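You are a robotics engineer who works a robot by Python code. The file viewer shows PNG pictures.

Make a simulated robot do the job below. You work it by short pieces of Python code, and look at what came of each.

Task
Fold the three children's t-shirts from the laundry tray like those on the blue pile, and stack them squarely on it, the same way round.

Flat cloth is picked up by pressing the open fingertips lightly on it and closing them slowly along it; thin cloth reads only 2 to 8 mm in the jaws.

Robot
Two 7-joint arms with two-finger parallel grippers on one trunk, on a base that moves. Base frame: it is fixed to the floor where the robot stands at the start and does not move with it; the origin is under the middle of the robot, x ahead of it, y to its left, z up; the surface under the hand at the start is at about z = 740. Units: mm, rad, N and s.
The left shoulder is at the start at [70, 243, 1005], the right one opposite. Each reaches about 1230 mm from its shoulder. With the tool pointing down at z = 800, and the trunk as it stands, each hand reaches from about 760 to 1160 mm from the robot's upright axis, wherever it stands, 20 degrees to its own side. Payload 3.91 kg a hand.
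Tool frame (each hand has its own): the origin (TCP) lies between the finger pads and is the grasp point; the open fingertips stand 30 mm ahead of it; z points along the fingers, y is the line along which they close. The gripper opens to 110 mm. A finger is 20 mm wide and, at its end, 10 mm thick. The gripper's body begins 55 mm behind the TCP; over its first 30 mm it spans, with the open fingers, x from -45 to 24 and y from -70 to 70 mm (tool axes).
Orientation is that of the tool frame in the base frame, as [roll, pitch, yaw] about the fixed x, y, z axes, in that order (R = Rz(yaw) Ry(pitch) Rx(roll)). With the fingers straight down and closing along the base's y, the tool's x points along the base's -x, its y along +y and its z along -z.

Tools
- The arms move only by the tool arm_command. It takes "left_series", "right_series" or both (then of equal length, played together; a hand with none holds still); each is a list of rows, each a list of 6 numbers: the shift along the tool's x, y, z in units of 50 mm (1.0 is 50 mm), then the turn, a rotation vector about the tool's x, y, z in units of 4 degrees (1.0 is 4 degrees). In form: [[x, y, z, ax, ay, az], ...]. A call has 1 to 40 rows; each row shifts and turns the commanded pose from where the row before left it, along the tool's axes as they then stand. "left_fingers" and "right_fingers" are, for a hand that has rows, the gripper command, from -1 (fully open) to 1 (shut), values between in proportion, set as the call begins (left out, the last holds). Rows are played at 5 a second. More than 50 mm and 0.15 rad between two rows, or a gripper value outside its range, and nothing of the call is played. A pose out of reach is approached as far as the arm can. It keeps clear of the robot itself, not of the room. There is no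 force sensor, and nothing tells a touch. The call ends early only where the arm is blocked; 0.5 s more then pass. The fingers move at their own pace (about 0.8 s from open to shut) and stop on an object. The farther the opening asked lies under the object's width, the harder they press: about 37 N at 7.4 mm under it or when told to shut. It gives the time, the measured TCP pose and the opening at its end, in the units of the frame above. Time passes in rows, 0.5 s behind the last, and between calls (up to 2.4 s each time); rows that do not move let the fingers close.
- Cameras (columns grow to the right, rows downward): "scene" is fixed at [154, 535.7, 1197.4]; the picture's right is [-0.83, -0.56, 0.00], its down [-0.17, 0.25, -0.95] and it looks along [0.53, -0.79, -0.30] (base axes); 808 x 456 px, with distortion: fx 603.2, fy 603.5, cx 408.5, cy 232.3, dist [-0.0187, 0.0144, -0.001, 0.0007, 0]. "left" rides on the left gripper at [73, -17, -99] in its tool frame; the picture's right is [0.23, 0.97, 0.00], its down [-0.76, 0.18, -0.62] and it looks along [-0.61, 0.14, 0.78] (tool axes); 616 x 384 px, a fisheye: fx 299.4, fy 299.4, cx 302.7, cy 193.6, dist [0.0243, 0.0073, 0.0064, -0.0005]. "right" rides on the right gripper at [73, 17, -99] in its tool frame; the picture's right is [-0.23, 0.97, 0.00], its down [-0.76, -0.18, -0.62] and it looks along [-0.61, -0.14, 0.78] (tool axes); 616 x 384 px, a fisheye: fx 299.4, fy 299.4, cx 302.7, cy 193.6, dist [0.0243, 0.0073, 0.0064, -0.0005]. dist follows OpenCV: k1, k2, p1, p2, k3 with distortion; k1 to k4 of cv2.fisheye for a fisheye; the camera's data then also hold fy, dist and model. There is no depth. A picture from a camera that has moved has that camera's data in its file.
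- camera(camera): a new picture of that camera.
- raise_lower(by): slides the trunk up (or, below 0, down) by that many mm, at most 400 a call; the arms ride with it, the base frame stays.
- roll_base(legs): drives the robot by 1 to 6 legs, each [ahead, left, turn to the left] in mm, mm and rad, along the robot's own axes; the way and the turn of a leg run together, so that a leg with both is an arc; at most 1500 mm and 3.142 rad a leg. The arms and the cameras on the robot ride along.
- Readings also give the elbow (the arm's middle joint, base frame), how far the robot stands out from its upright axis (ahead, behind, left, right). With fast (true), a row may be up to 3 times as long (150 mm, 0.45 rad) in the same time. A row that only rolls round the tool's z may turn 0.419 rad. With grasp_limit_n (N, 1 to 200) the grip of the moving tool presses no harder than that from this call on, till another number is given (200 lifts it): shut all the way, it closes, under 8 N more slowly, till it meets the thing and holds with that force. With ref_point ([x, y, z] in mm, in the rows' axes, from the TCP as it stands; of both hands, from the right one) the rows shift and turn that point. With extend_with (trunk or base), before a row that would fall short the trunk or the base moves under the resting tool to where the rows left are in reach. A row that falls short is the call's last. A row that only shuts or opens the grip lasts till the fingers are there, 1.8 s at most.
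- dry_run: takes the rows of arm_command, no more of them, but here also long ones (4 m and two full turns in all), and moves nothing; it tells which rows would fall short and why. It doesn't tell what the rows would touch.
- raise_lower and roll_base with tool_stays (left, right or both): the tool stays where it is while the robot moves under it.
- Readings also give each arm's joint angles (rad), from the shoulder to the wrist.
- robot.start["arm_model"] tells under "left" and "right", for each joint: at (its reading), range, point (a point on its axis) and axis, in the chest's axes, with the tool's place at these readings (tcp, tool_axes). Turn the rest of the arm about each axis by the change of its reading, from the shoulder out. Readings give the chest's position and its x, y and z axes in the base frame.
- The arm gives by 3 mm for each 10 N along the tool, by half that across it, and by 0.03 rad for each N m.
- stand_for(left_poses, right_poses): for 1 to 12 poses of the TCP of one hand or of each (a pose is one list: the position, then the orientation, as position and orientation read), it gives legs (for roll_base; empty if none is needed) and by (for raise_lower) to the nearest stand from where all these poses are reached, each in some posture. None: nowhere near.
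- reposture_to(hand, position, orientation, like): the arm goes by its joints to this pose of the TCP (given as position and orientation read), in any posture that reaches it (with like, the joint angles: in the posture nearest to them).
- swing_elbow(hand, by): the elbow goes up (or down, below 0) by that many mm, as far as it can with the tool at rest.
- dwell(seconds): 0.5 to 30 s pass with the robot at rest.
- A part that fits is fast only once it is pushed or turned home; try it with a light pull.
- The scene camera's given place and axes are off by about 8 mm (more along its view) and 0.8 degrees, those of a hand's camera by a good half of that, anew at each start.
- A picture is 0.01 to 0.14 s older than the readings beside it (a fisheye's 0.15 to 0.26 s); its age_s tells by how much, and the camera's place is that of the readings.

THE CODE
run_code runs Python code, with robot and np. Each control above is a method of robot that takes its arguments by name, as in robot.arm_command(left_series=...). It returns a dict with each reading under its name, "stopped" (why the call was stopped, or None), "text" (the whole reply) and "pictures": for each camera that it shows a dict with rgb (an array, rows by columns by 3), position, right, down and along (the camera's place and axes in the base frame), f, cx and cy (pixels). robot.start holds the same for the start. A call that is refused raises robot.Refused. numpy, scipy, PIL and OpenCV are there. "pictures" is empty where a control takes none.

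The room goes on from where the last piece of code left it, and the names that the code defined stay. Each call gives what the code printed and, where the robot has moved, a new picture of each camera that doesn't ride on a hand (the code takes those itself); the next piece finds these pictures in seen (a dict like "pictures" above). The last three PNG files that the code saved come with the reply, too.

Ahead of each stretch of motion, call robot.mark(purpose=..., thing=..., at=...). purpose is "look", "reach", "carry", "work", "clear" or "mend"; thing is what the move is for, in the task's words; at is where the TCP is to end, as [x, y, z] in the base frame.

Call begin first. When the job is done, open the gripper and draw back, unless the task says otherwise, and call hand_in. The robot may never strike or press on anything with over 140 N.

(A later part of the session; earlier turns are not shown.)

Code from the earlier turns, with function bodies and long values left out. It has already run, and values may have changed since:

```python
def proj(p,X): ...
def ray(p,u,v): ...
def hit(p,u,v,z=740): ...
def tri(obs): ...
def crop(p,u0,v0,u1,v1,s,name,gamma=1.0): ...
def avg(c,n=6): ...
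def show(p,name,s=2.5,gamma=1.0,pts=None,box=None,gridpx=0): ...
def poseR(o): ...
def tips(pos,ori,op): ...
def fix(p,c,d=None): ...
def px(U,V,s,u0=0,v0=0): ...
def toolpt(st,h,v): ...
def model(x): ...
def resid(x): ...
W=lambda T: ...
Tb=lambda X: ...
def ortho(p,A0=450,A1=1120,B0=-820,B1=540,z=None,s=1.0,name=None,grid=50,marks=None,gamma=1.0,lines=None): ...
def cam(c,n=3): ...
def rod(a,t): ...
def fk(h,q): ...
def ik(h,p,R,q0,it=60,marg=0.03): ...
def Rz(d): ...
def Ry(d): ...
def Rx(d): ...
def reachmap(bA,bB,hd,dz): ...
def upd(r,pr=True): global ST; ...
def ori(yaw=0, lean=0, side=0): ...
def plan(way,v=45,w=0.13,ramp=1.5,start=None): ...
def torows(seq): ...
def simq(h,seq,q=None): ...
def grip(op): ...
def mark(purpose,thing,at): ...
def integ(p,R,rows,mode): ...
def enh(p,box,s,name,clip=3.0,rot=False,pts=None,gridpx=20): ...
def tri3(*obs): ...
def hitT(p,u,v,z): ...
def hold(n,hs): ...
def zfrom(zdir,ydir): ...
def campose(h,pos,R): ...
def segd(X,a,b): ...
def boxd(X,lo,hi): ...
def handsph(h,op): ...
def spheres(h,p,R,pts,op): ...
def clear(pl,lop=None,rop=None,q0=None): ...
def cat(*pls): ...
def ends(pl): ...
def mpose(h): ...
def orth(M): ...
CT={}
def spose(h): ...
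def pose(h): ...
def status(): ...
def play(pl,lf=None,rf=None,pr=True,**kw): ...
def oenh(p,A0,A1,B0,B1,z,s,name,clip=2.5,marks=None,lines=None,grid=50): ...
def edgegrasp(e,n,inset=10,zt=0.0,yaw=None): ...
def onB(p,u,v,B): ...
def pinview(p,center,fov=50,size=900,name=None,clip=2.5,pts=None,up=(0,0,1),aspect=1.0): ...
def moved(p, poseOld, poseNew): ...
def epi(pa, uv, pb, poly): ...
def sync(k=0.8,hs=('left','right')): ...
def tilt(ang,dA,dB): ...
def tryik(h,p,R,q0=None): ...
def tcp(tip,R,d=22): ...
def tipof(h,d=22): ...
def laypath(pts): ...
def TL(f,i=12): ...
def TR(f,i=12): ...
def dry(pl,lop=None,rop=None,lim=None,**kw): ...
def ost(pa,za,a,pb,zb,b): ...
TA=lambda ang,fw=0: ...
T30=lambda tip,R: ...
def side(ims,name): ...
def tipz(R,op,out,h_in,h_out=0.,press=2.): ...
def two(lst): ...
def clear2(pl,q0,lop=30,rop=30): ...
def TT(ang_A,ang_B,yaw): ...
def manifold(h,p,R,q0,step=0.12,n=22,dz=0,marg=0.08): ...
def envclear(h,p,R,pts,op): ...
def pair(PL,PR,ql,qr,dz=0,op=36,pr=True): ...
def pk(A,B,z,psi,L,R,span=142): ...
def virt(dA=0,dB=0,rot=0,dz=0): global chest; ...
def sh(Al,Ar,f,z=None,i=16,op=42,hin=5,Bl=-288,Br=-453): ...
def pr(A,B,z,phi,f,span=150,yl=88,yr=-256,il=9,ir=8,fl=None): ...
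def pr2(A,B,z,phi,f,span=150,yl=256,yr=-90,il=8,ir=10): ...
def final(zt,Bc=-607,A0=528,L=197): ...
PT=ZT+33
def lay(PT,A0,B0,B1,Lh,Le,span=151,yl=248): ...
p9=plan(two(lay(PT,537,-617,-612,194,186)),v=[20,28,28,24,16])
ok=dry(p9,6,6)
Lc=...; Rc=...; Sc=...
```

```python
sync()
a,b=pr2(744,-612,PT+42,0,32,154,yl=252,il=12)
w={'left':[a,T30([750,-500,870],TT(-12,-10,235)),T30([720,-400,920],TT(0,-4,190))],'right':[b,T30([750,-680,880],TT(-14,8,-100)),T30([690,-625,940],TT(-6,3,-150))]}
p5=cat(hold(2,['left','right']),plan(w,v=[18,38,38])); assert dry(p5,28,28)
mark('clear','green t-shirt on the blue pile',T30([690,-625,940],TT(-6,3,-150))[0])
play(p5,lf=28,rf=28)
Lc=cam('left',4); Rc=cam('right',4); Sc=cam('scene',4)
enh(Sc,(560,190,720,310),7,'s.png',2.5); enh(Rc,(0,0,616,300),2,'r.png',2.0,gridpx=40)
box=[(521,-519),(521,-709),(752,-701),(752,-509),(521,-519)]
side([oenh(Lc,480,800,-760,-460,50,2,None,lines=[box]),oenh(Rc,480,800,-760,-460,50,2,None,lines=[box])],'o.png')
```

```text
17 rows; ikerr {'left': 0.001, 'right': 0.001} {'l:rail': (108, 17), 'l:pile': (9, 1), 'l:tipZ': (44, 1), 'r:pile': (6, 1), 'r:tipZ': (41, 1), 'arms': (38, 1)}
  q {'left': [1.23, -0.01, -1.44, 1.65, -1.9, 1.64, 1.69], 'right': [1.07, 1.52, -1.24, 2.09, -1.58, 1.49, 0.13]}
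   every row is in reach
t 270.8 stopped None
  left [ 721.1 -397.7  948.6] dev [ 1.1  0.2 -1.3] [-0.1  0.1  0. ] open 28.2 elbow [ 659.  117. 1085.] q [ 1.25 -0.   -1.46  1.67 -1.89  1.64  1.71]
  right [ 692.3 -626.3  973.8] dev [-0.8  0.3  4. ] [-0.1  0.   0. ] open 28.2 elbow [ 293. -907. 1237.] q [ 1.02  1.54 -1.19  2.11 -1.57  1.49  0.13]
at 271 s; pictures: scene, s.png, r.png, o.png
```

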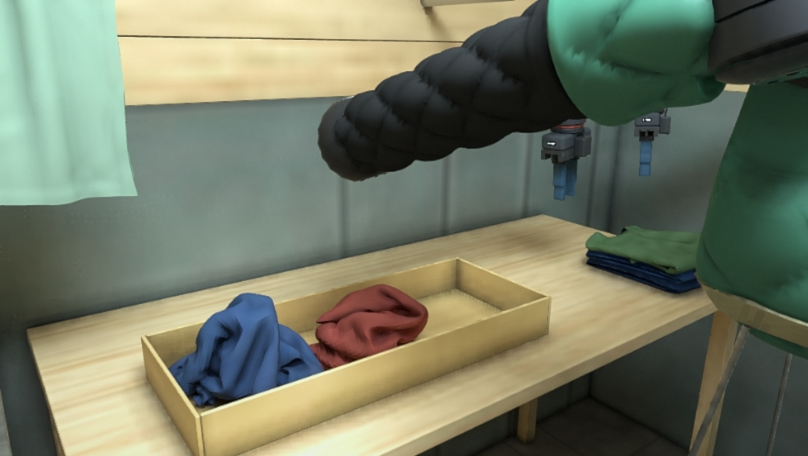

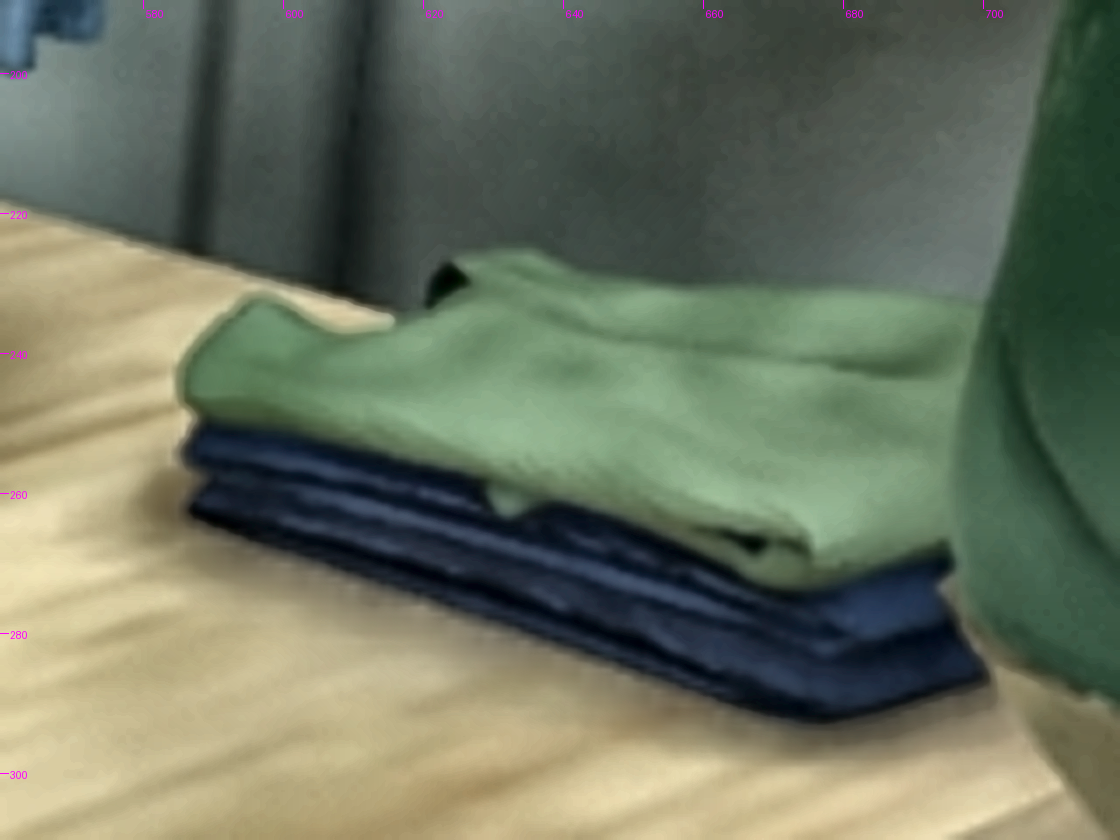

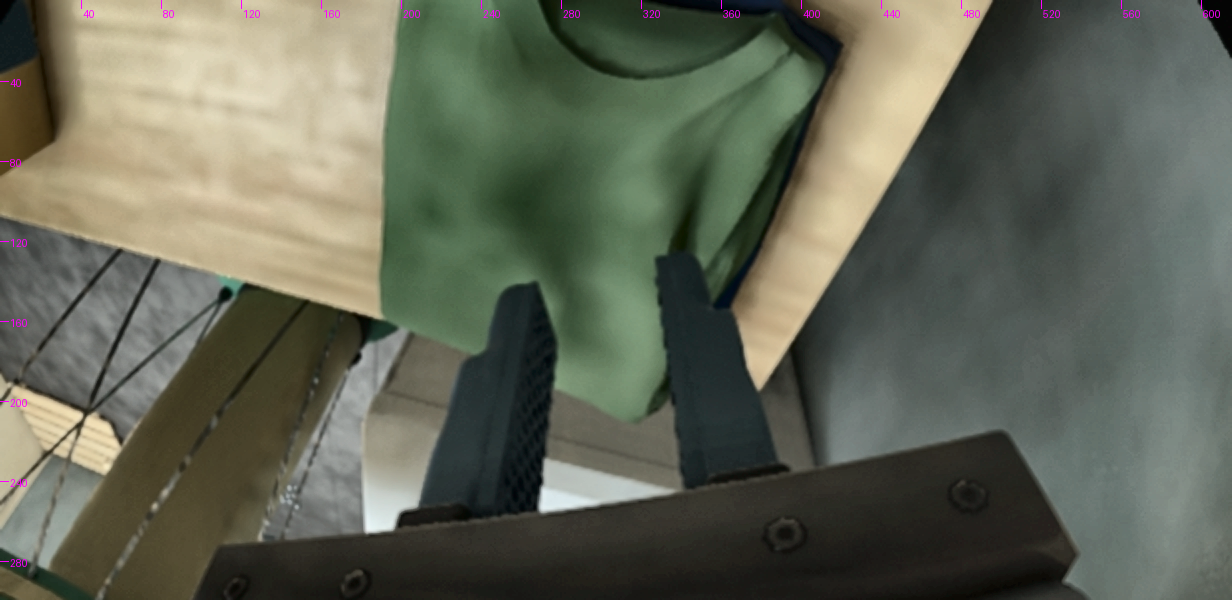

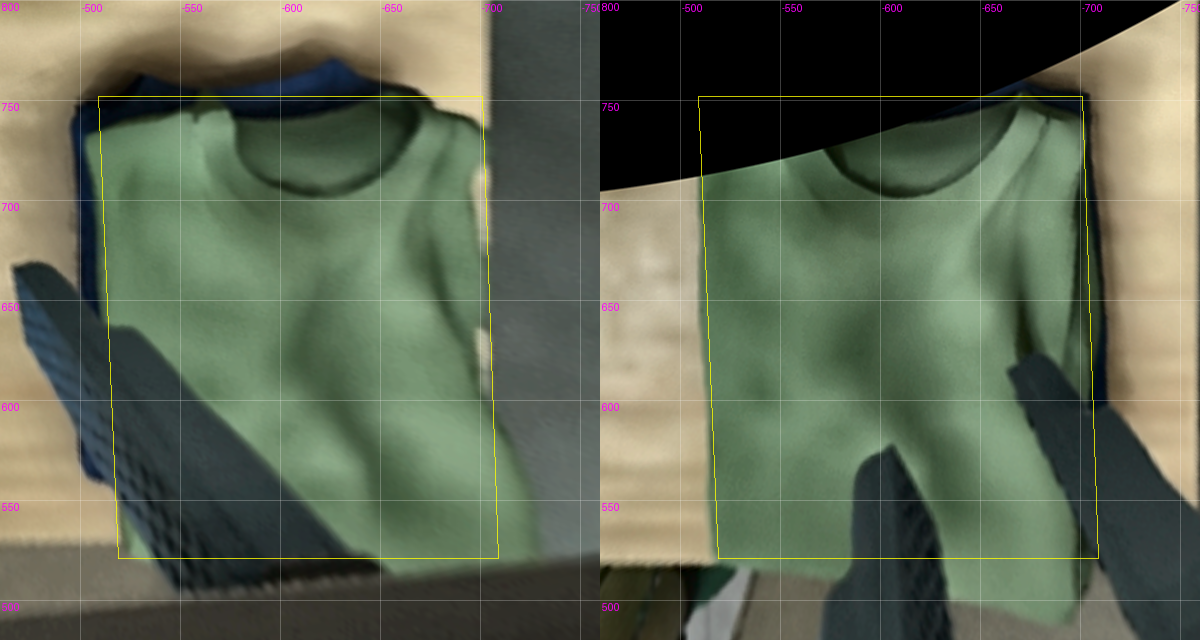

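```python
PILEH=70; GREEN=Rc
sync()
Rh=ori(180,-18)
w={'left':[(np.array([715,-180,1010.]),ori(185,-10)),(np.array([730,70,1020.]),Rh)]}
p=plan(w,v=46); ok=dry(p,70,28)
if ok:
    mark('reach','red t-shirt in the tray',[730,70,1020])
    play(p,lf=70)
    Lc=cam('left',6); LR1=Lc; print(Tb(Lc['position']))
    enh(Lc,(0,0,616,300),2,'l.png',2.0,gridpx=40)
    oenh(Lc,560,820,-60,220,65,4,'o.png',clip=3.5,grid=20)
    Sc=cam('scene',6); enh(Sc,(290,270,450,385),7,'s.png',3.5,gridpx=10)
```

```text
12 rows; ikerr {'left': 0.0, 'right': 0.0} {'l:rail': (78, 5), 'l:towel': (67, 6)}
  q {'left': [1.34, 0.88, -1.42, 2.22, -2.0, 1.52, 1.23]}
   every row is in reach
t 273.6 stopped None
  left [ 728.1   67.9 1023.6] dev [-1.9 -2.1  3.6] [ 0.1 -0.  -0.3] open 69.6 elbow [ 471.  531. 1168.] q [ 1.32  0.87 -1.39  2.24 -2.01  1.56  1.24]
  right [ 692.3 -626.5  973.6] dev [0.1 0.3 1. ] [-0.1  0.  -0. ] open 28.2 elbow [ 290. -907. 1240.] q [ 1.02  1.54 -1.19  2.1  -1.57  1.48  0.12]
[ 771.421   85.3   1142.618]
at 274 s; pictures: scene, l.png, o.png, s.png
```

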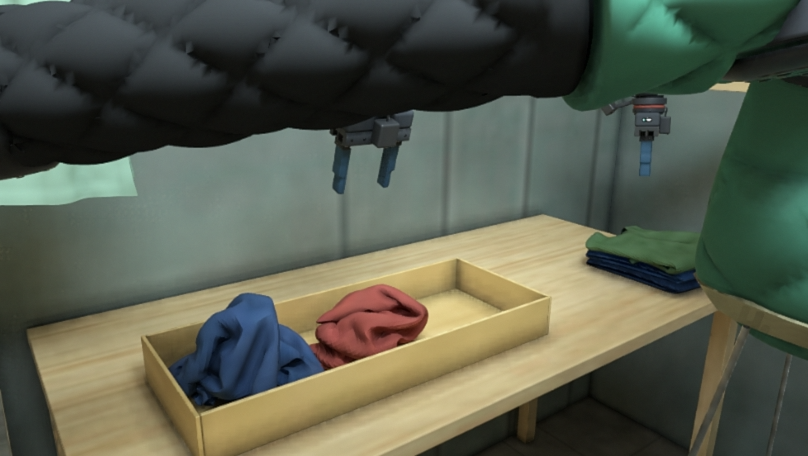

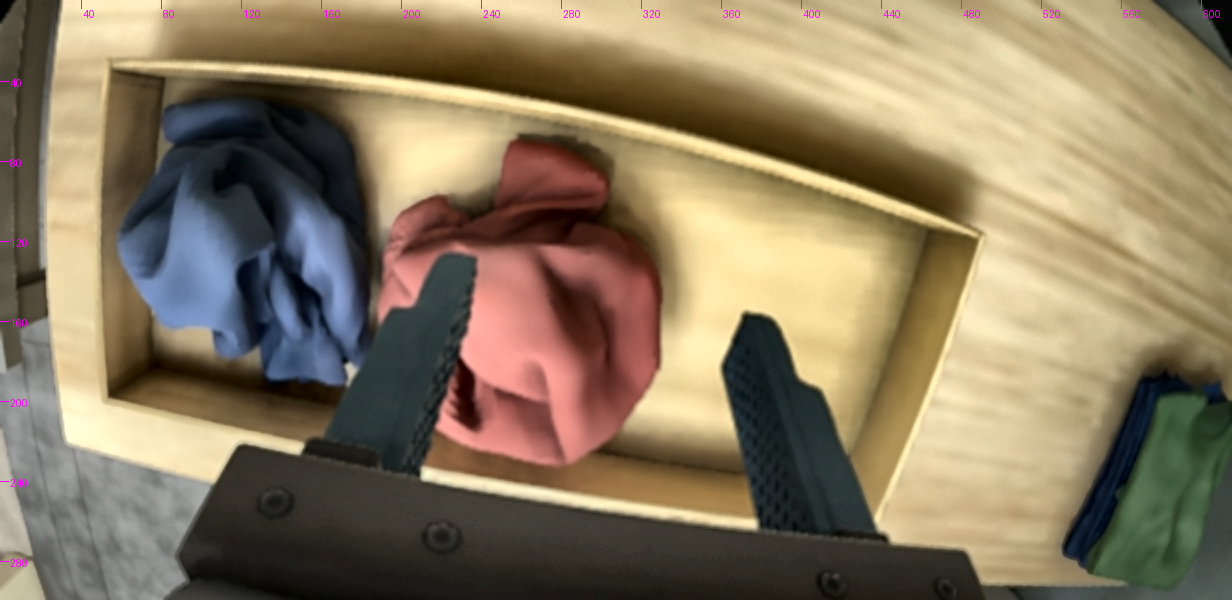

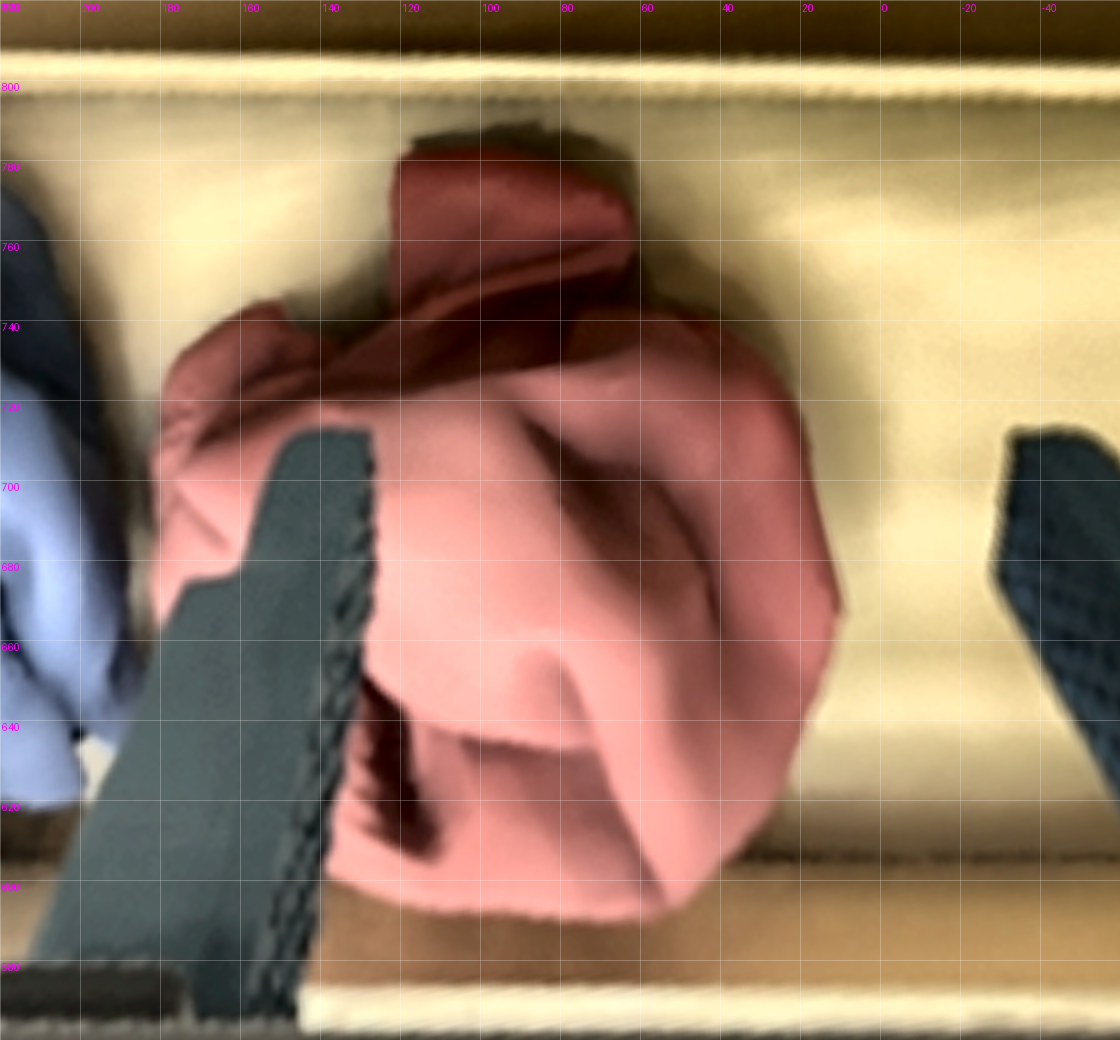

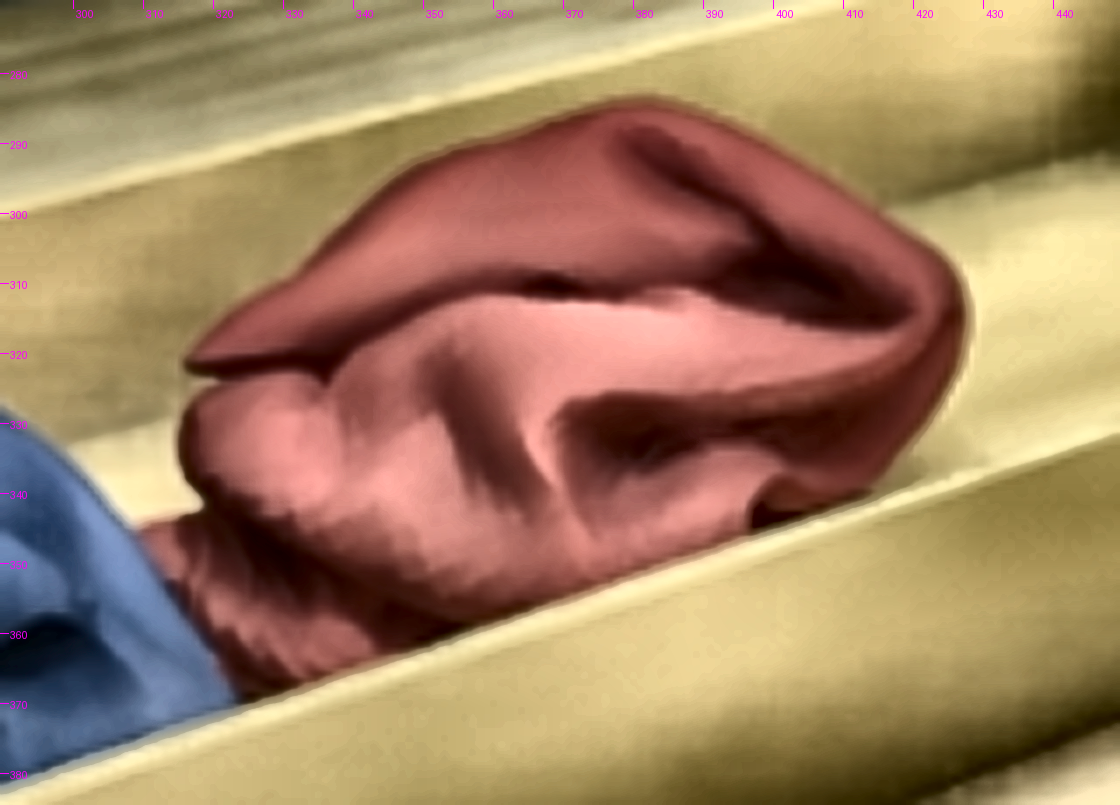

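```python
sync()
Rh=ori(180,-4)
p=plan({'left':[T30([760,90,880],Rh)]},v=40); assert dry(p,70,28)
mark('reach','red t-shirt in the tray',T30([762,92,760],Rh)[0])
play(p,lf=70)
Lc=cam('left',6); print(Tb(Lc['position']))
side([enh(LR1,(225,50,325,130),6,None,3.0,gridpx=10),enh(Lc,(220,20,380,148),3.75,None,3.0,gridpx=10)],'l.png')
enh(Lc,(0,0,616,300),2,'l2.png',2.0,gridpx=40)
```

```text
5 rows; ikerr {'left': 0.001, 'right': 0.0} {'l:rail': (86, 1), 'l:towel': (97, 5)}
  q {'left': [1.22, 0.83, -1.46, 2.01, -1.91, 1.5, 1.09]}
   every row is in reach
t 274.9 stopped None
  left [760.1  92.1 909.5] dev [ 2.2  2.1 -0.4] [0.3 0.3 0.2] open 69.6 elbow [ 475.  518. 1132.] q [ 1.24  0.84 -1.47  2.03 -1.9   1.51  1.09]
  right [ 692.4 -626.2  973.8] dev [0.5 0.7 0.8] [-0.1  0.1  0.1] open 28.2 elbow [ 290. -909. 1237.] q [ 1.02  1.54 -1.19  2.1  -1.57  1.48  0.12]
[ 831.143  109.793 1014.255]
at 275 s; pictures: scene, l.png, l2.png
```

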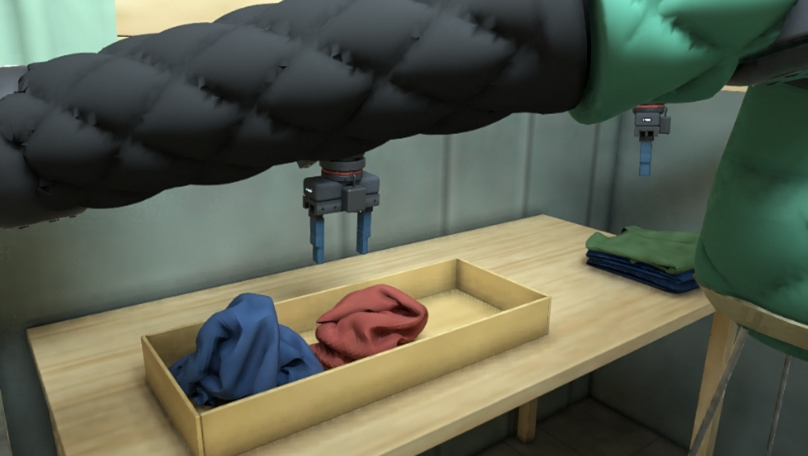

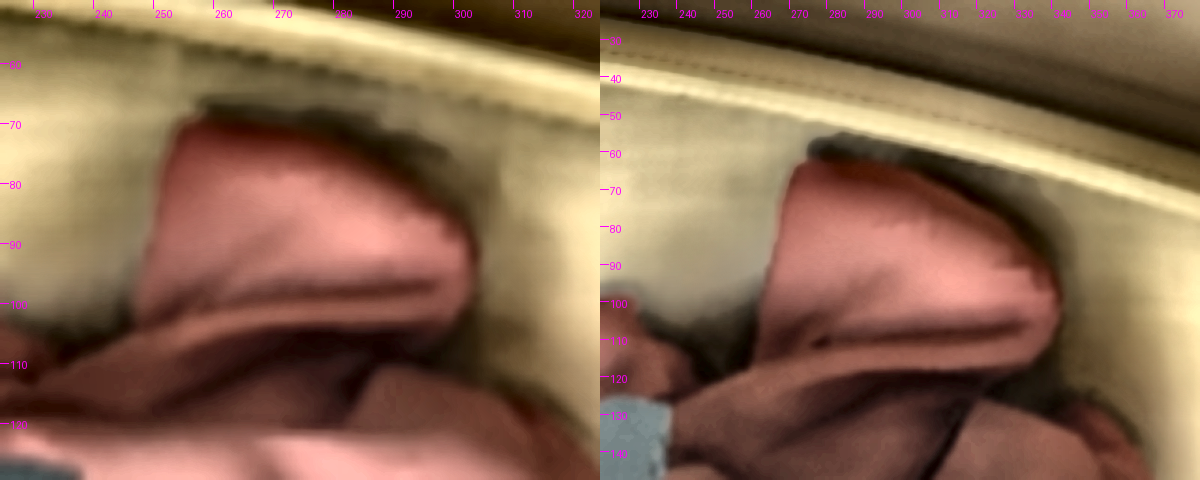

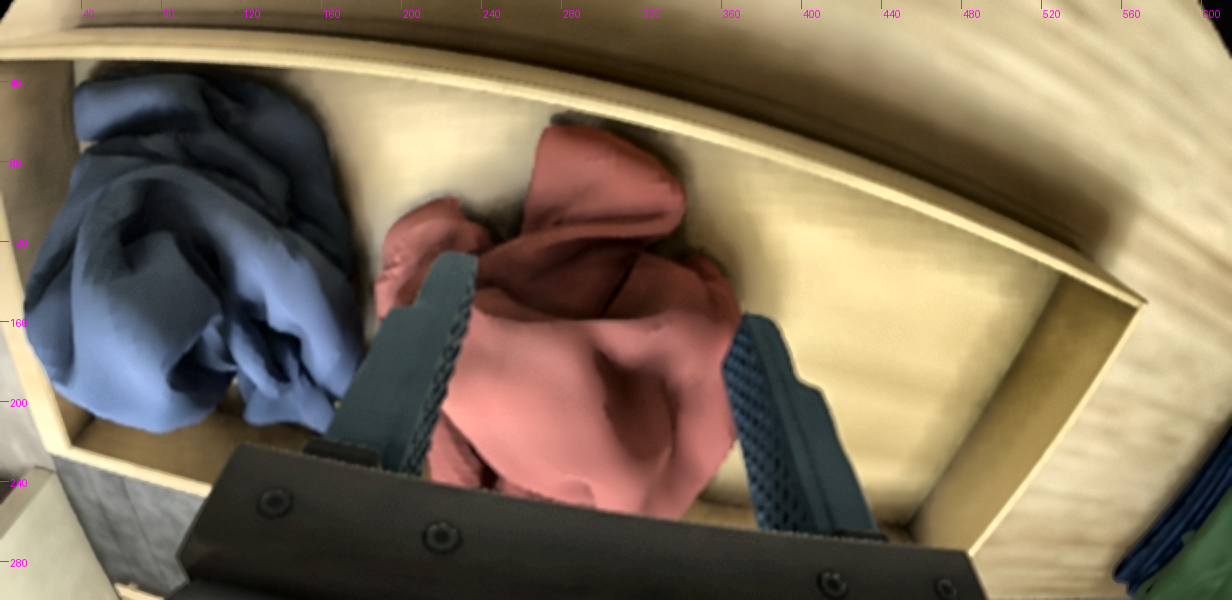

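```python
print(tri3((LR1,254,70),(Lc,271,63)),tri3((LR1,303,93),(Lc,342,100)),tri3((LR1,247,102),(Lc,262,116)),tri3((LR1,296,97),(Lc,333,106)),tri3((LR1,222,97.5),(Lc,227,98.5)))
print('floor',tri3((LR1,462,114),(Lc,531,137)))
oenh(Lc,660,820,0,220,20,5,'o.png',clip=3.5,grid=20)
```

```text
(array([781.6, 125.1, 762.2]), array([0.3, 0.3])) (array([765.1,  60.3, 769.1]), array([0.3, 0.3])) (array([742.6, 123.3, 786.9]), array([0.7, 0.7])) (array([758.8,  67.4, 772.5]), array([0.8, 0.8])) (array([740.1, 160.1, 752.6]), array([0.9, 0.9]))
floor (array([ 791. , -164.6,  758.8]), array([4.5, 4.5]))
at 275 s; pictures: o.png
```

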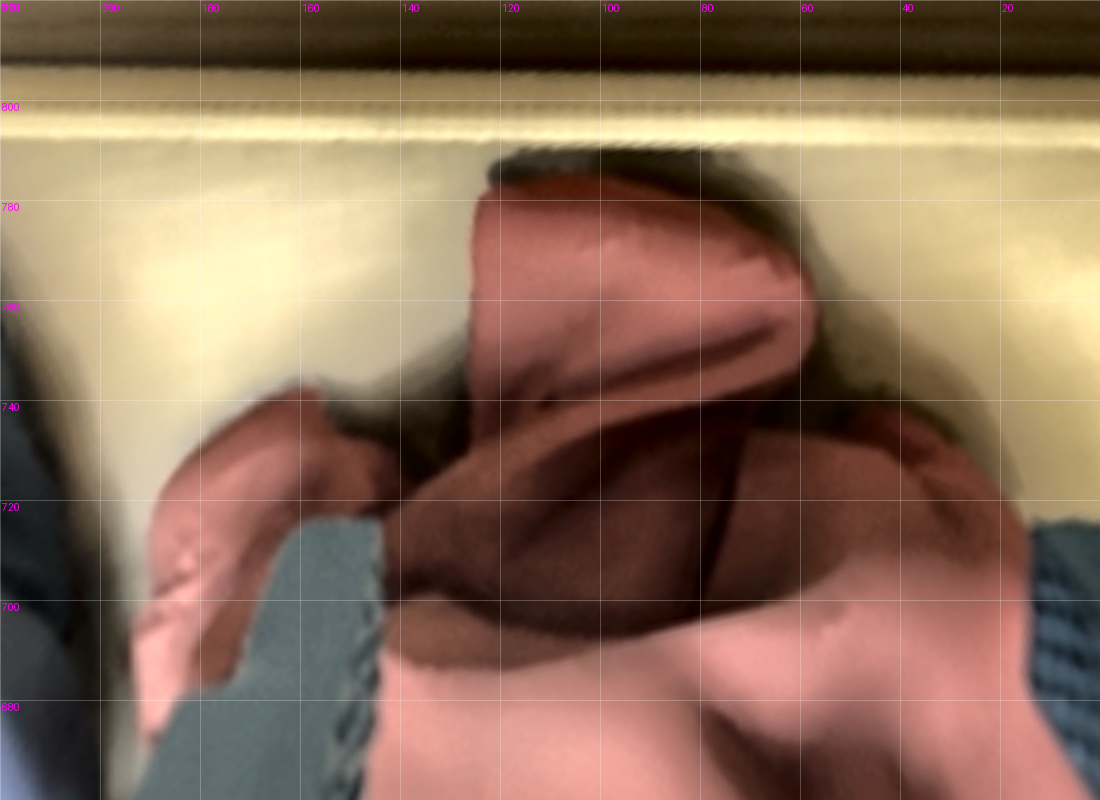

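```python
sync()
Rh=ori(180,0); g=np.array([768,110,751.])
p=plan({'left':[T30([767,108,815],Rh),T30(g,Rh)]},v=[32,20]); assert dry(p,52,28)
play(p,lf=52)
play(hold(2,['left']),lf=0)
Lc=cam('left',3); enh(Lc,(180,0,420,240),3,'l.png',2.0)
w={'left':[T30([755,105,860],ori(178)),T30([700,80,1050],TT(8,-8,165)),T30([640,-20,1250],TT(22,-22,140)),T30([615,-190,1345],TT(28,-34,120)),T30([610,-335,1345],TT(28,-38,110))]}
pl_=plan(w,v=[30,42,45,42,36]); ok=dry(pl_,4,28)
```

```text
7 rows; ikerr {'left': 0.001, 'right': 0.0} {'l:towel': (82, 3), 'l:tray': (21, 7), 'l:tipZ': (12, 7)}
  q {'left': [1.12, 0.8, -1.54, 1.85, -1.96, 1.38, 1.0]}
   every row is in reach
t 276.7 stopped None
  left [768.1 107.5 782.7] dev [ 0.1 -2.5  1.7] [-0.1  0.1  0.2] open 51.6 elbow [ 470.  503. 1079.] q [ 1.12  0.81 -1.54  1.88 -1.96  1.38  1.01]
  right [ 692.2 -626.1  974. ] dev [0.2 0.7 0.8] [-0.1  0.1  0.1] open 28.2 elbow [ 291. -910. 1235.] q [ 1.02  1.54 -1.19  2.1  -1.57  1.48  0.12]
t 278.9 stopped None
  left [767.6 109.7 783.4] dev [-0.4 -0.3  2.4] [0.  0.3 0. ] open 4.8 elbow [ 471.  505. 1081.] q [ 1.13  0.8  -1.54  1.87 -1.96  1.39  1.01]
  right [ 692.3 -626.1  973.8] dev [0.2 0.7 0.6] [-0.1  0.1  0.1] open 28.2 elbow [ 291. -910. 1235.] q [ 1.02  1.54 -1.19  2.1  -1.57  1.48  0.12]
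24 rows; ikerr {'left': 0.0, 'right': 0.0} {'l:rail': (32, 11), 'l:towel': (76, 22), 'l:tray': (21, 1), 'l:tipZ': (26, 1)}
  q {'left': [1.75, 0.25, -1.18, 2.2, -1.85, 1.34, 0.71]}
   every row is in reach
at 279 s; pictures: scene, l.png
```

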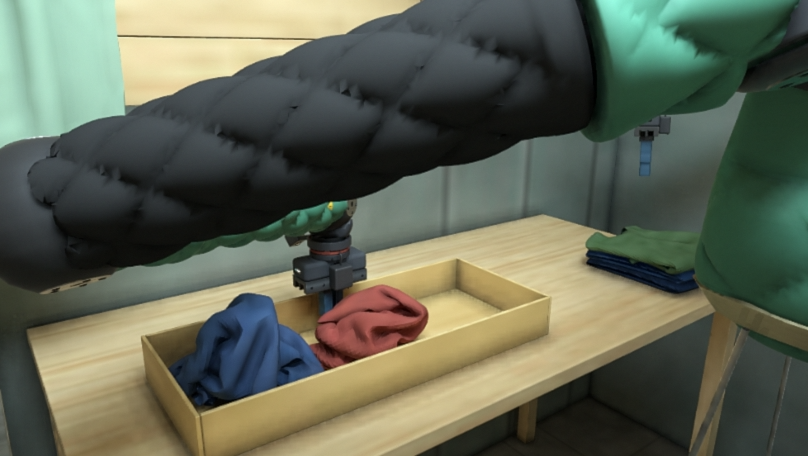

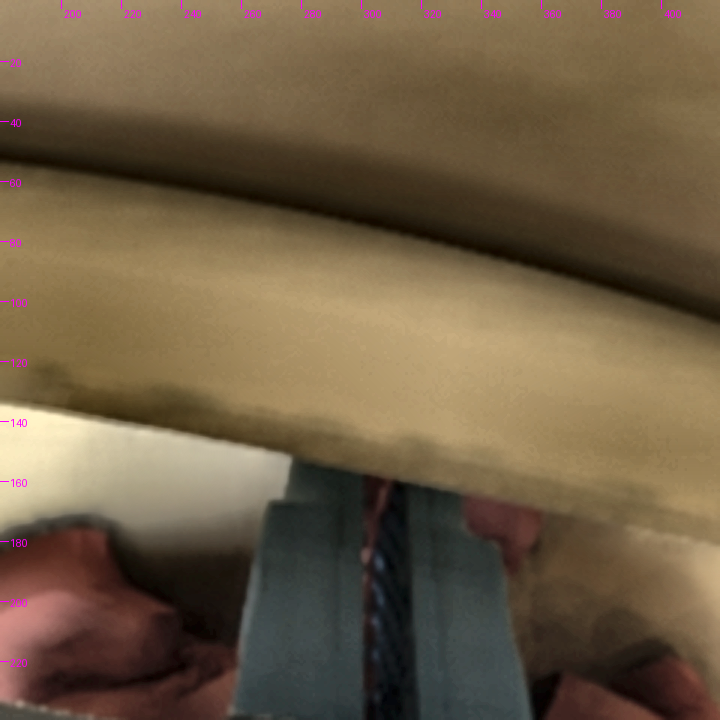

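```python
w={'left':[T30([752,105,860],ori(178)),T30([680,75,1050],TT(10,-8,160)),T30([630,-20,1250],TT(22,-22,135)),T30([612,-190,1345],TT(28,-34,120)),T30([610,-335,1345],TT(28,-38,110))]}
pl_=plan(w,v=[30,42,45,42,36]); assert dry(pl_,4,28,lim={'rail':40})
mark('carry','red t-shirt, out of the tray',w['left'][-1][0])
play(pl_)
```

```text
24 rows; ikerr {'left': 0.0, 'right': 0.0} {'l:rail': (54, 11), 'l:towel': (77, 22), 'l:tray': (22, 1), 'l:tipZ': (26, 1)}
  q {'left': [1.76, 0.26, -1.19, 2.2, -1.85, 1.33, 0.71]}
   every row is in reach
t 284.8 stopped None
  left [ 596.9 -320.7 1366.4] dev [-0.1 -3.4  1. ] [-0.3  0.1 -0. ] open 4.7 elbow [ 652.  258. 1366.] q [ 1.76  0.25 -1.17  2.21 -1.85  1.35  0.73]
  right [ 692.2 -626.4  973.7] dev [0.1 0.4 0.5] [-0.1  0.1  0. ] open 28.2 elbow [ 291. -905. 1244.] q [ 1.03  1.54 -1.19  2.11 -1.57  1.49  0.13]
at 285 s; pictures: scene
```

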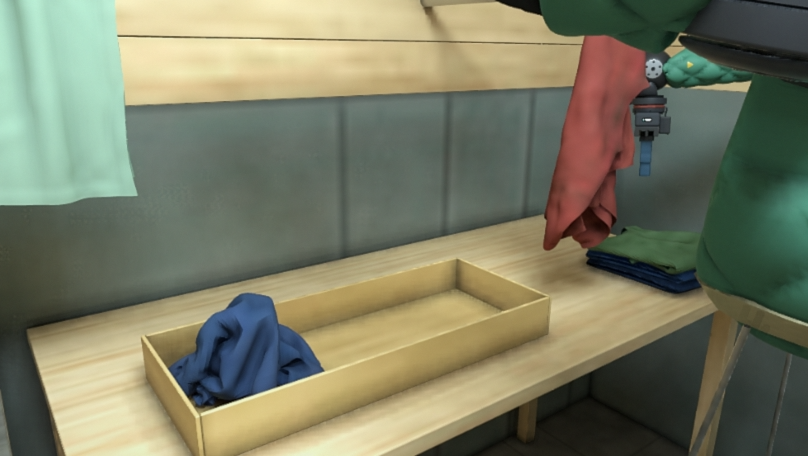

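```python
Lc=cam('left',3); Rc=cam('right',3); Sc=cam('scene',4)
enh(Sc,(500,0,720,340),3,'s.png',2.5)
enh(Lc,(0,0,616,300),2,'l.png',2.0,gridpx=40); enh(Rc,(0,0,616,300),2,'r.png',2.0,gridpx=40)
```

```text
at 288 s; pictures: s.png, l.png, r.png
```

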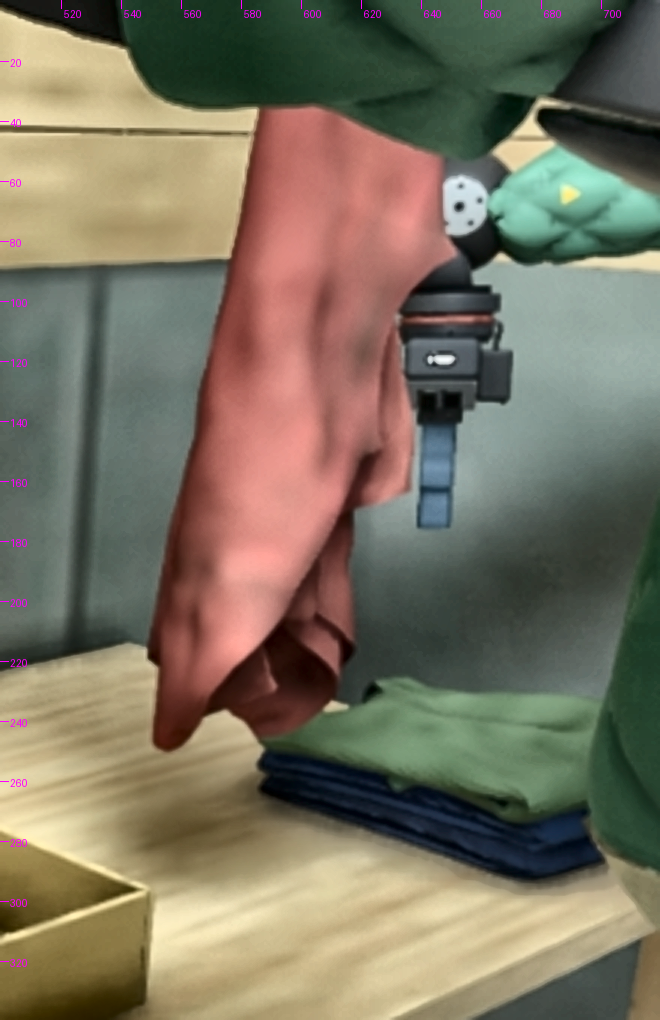

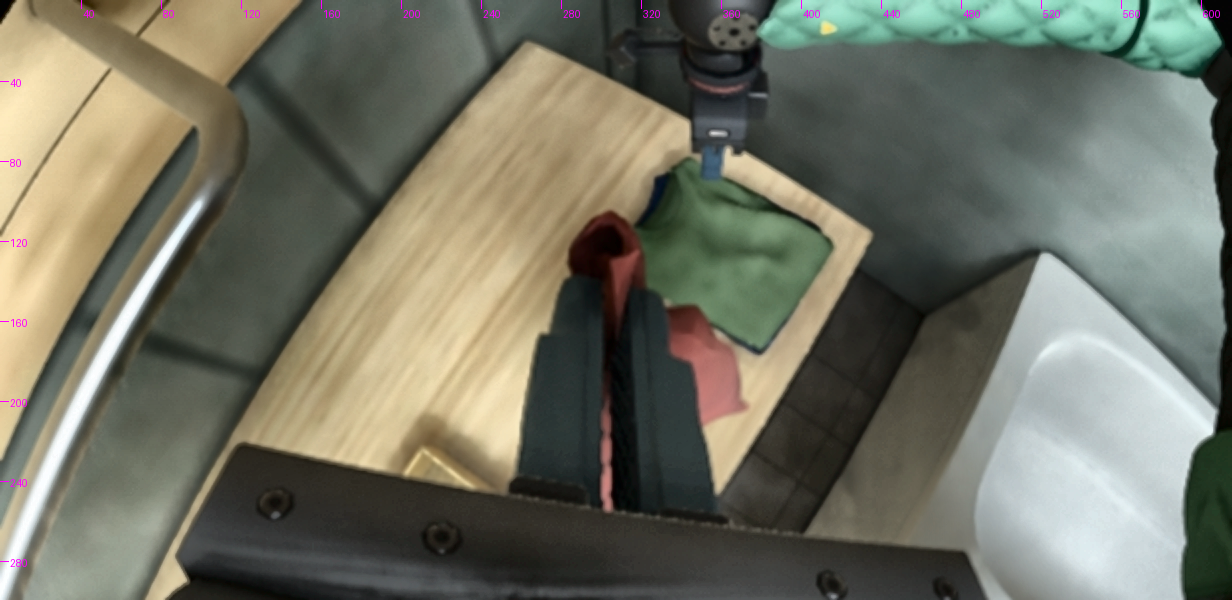

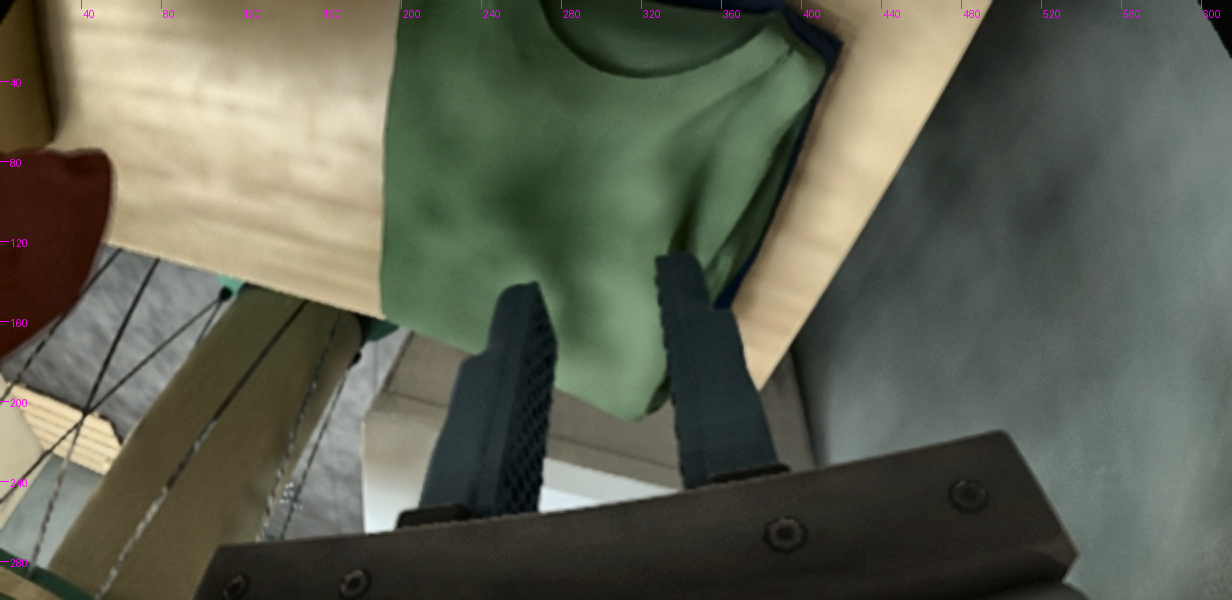

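```python
sync(hs=('right',))
def aim(h,cpos,target,up):
    """tool pose whose camera sits at cpos and looks at target, with the picture's right along 'up'"""
    z=np.array(target,float)-cpos; z/=np.linalg.norm(z); x=np.array(up,float); x-=z*(x@z); x/=np.linalg.norm(x); y=np.cross(z,x)
    R=np.stack([x,y,z],1)@CT[h][1].T
    return np.array(cpos,float)-R@CT[h][0],R
for up in((0,0,1),(0,0,-1)):
    P=aim('right',np.array([650,-700,1080.]),[580,-350,1060],up); print(P[0],P[1].round(2))
    p=plan({'right':[P]},v=45); dry(p,4,28)
```

```text
[ 622.6   -578.906 1073.041] [[-0.62 -0.16 -0.77]
 [-0.76 -0.12  0.64]
 [-0.19  0.98 -0.04]]
23 rows; ikerr {'left': 0.001, 'right': 0.001} {}
  q {'right': [2.15, 1.38, -2.57, 1.85, -0.22, 1.87, 2.48]}
   every row is in reach
[ 628.717 -577.682 1073.05 ] [[ 0.86  0.21  0.46]
 [-0.43 -0.16  0.89]
 [ 0.26 -0.96 -0.04]]
15 rows; ikerr {'left': 0.001, 'right': 0.0} {'r:rwall': (112, 9)}
  q {'right': [1.32, 1.88, -1.76, 2.2, 0.21, 0.71, -0.82]}
   every row is in reach
at 288 s; pictures: scene
```

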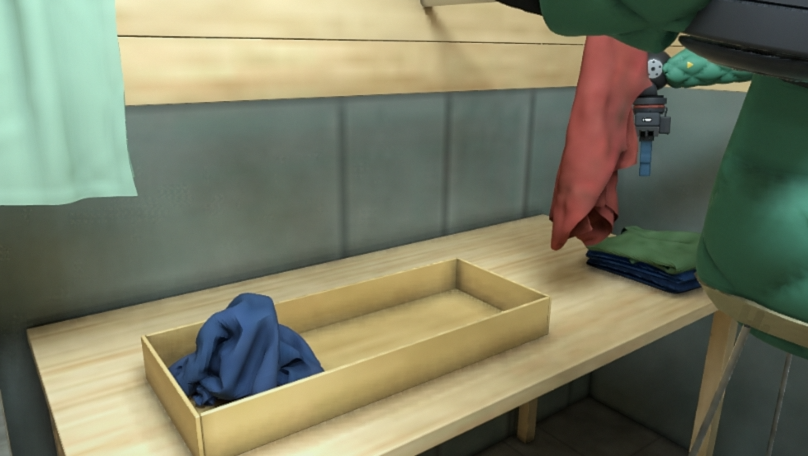

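```python
def aim(h,cpos,target,up,off=23):
    z=np.array(target,float)-cpos; z/=np.linalg.norm(z); x=np.array(up,float); x-=z*(x@z); x/=np.linalg.norm(x); y=np.cross(z,x)
    R=np.stack([x,y,z],1)@Rx(-off)@CT[h][1].T
    return np.array(cpos,float)-R@CT[h][0],R
best=None
for up in((0,0,-1),(.5,0,-1),(-.5,0,-1),(1,0,-1),(-1,0,-1)):
    P=aim('right',np.array([640,-690,1100.]),[575,-350,1070],up); p=plan({'right':[P]},v=45); n=len(p['right'])-1
    print(up,P[0].round(0),P[1][:,2].round(2),n); 
P=aim('right',np.array([640,-690,1100.]),[575,-350,1070],(0,0,-1)); p=plan({'right':[P]},v=45); ok=dry(p,4,28)
cz=(P[1]@CT['right'][1]); t=np.array([575,-350,1070])-np.array([640,-690,1100.]); print(cz.T@t)
```

```text
(0, 0, -1) [ 573. -585. 1090.] [ 0.09  0.99 -0.08] 13
(0.5, 0, -1) [ 578. -586. 1070.] [0.06 1.   0.04] 14
(-0.5, 0, -1) [ 578. -583. 1110.] [ 0.06  0.98 -0.2 ] 13
(1, 0, -1) [ 587. -586. 1058.] [0.01 0.99 0.1 ] 15
(-1, 0, -1) [ 586. -580. 1122.] [ 0.01  0.96 -0.27] 14
13 rows; ikerr {'left': 0.001, 'right': 0.0} {'r:rwall': (111, 8)}
  q {'right': [1.13, 1.88, -1.55, 2.15, 0.0, 1.1, -0.67]}
   every row is in reach
[   0.    -135.761  319.834]
at 288 s; pictures: scene
```

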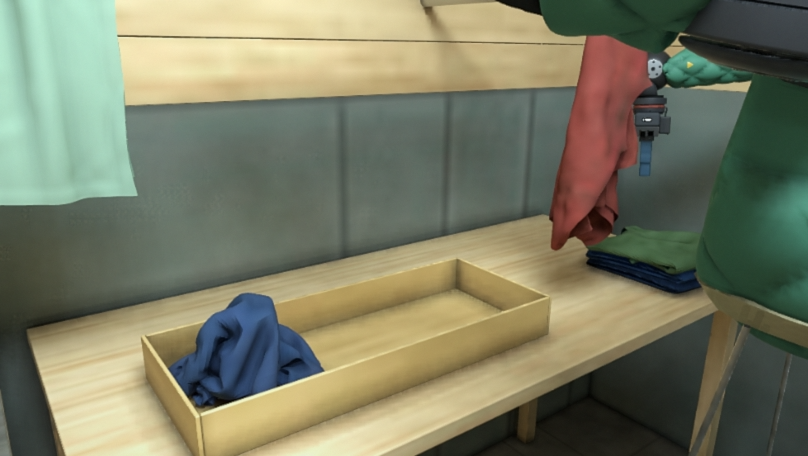

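```python
mark('look','red t-shirt, its second shoulder',P[0])
play(p)
Rc=cam('right',5); Sc=cam('scene',4); RH1=Rc; SH1=Sc
enh(Rc,(0,0,616,300),2,'r.png',2.0,gridpx=40)
RV=pinview(Rc,(585,-350,1085),fov=85,size=1100,name='v.png',clip=2.5,aspect=.6)
```

```text
t 292.0 stopped None
  left [ 596.8 -320.6 1366.4] dev [-0.1 -3.3  1. ] [-0.3  0.1 -0. ] open 4.7 elbow [ 654.  261. 1366.] q [ 1.75  0.25 -1.17  2.21 -1.85  1.35  0.72]
  right [ 572.  -585.4 1090.5] dev [-1.5  0.   0.5] [ 0.  -0.   0.1] open 28.2 elbow [ 112. -907. 1309.] q [ 1.17  1.9  -1.59  2.17 -0.01  1.1  -0.66]
at 292 s; pictures: scene, r.png, v.png
```

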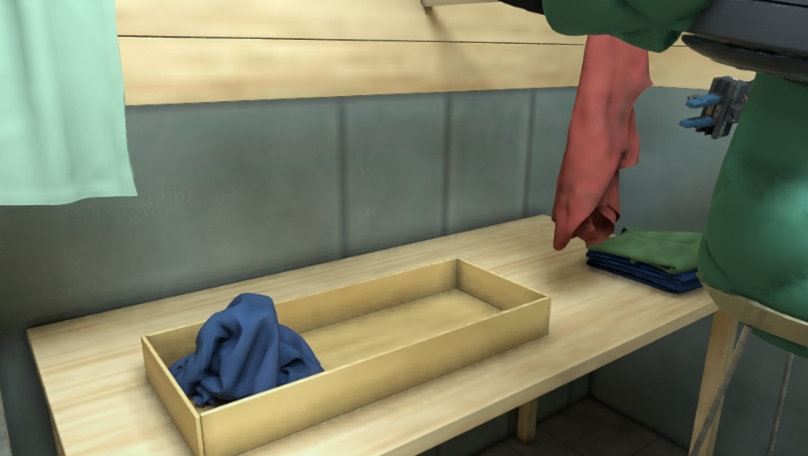

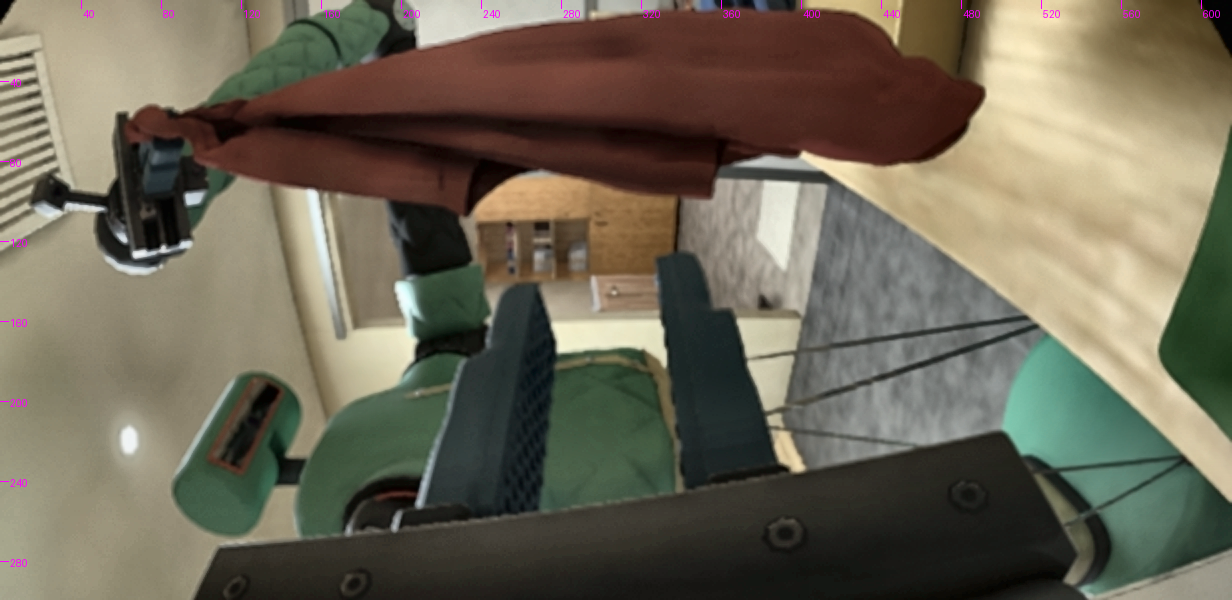

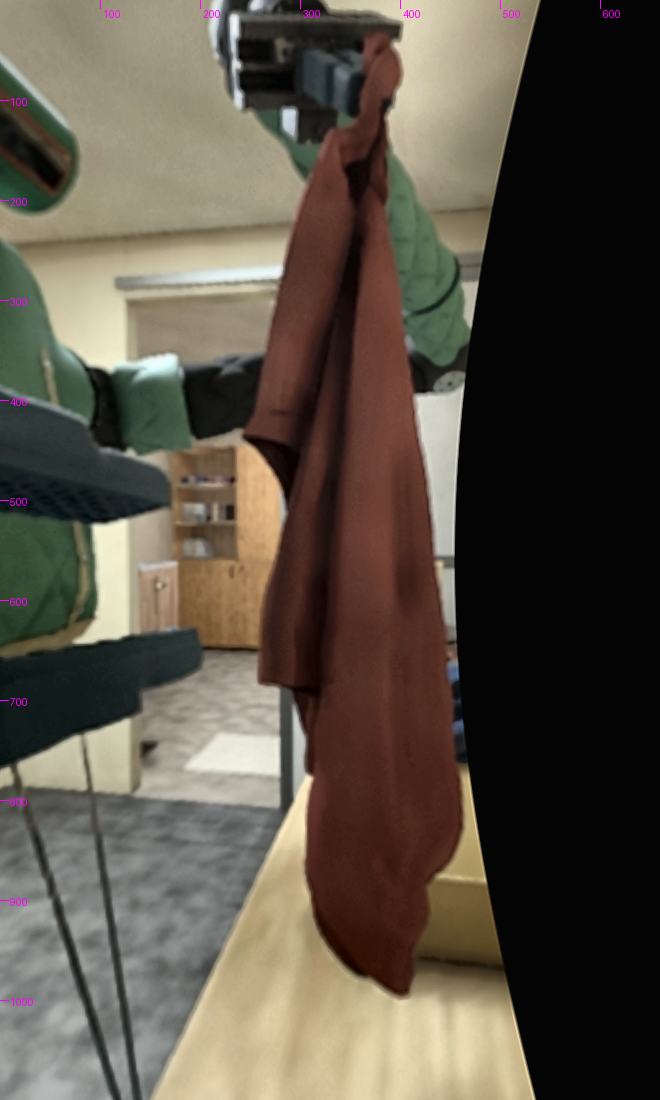

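```python
Rc=cam('right',10); Sc=cam('scene',10); RH1=Rc; SH1=Sc
def gam(p,g):
    q=dict(p); q['rgb']=((p['rgb']/255.)**g*255).astype(np.uint8); return q
RV=pinview(gam(Rc,.6),(570,-370,1060),fov=62,size=1100,name=None,aspect=.55)
SV=pinview(Sc,(570,-370,1030),fov=24,size=1100,name=None,aspect=.55)
side([enh(RV,(0,0,605,1100),1,None,4,gridpx=100),enh(SV,(0,0,605,1100),1,None,4,gridpx=100)],'v.png')
print(tri3((Rc,233,106),(Sc,652,84)),tri3((Rc,355,98),(Sc,638,163)),tri3((Rc,491,46),(Sc,558,249)),tri3((Rc,491,46),(Sc,592,246)))
```

```text
(array([ 539.8, -363.7, 1148.3]), array([0.3, 0.3])) (array([ 552.5, -376. , 1015.1]), array([1.8, 1.8])) (array([ 644.3, -328.4,  830.8]), array([22.2, 22.2])) (array([ 627.2, -373.5,  847.5]), array([1.2, 1.2]))
at 292 s; pictures: v.png
```

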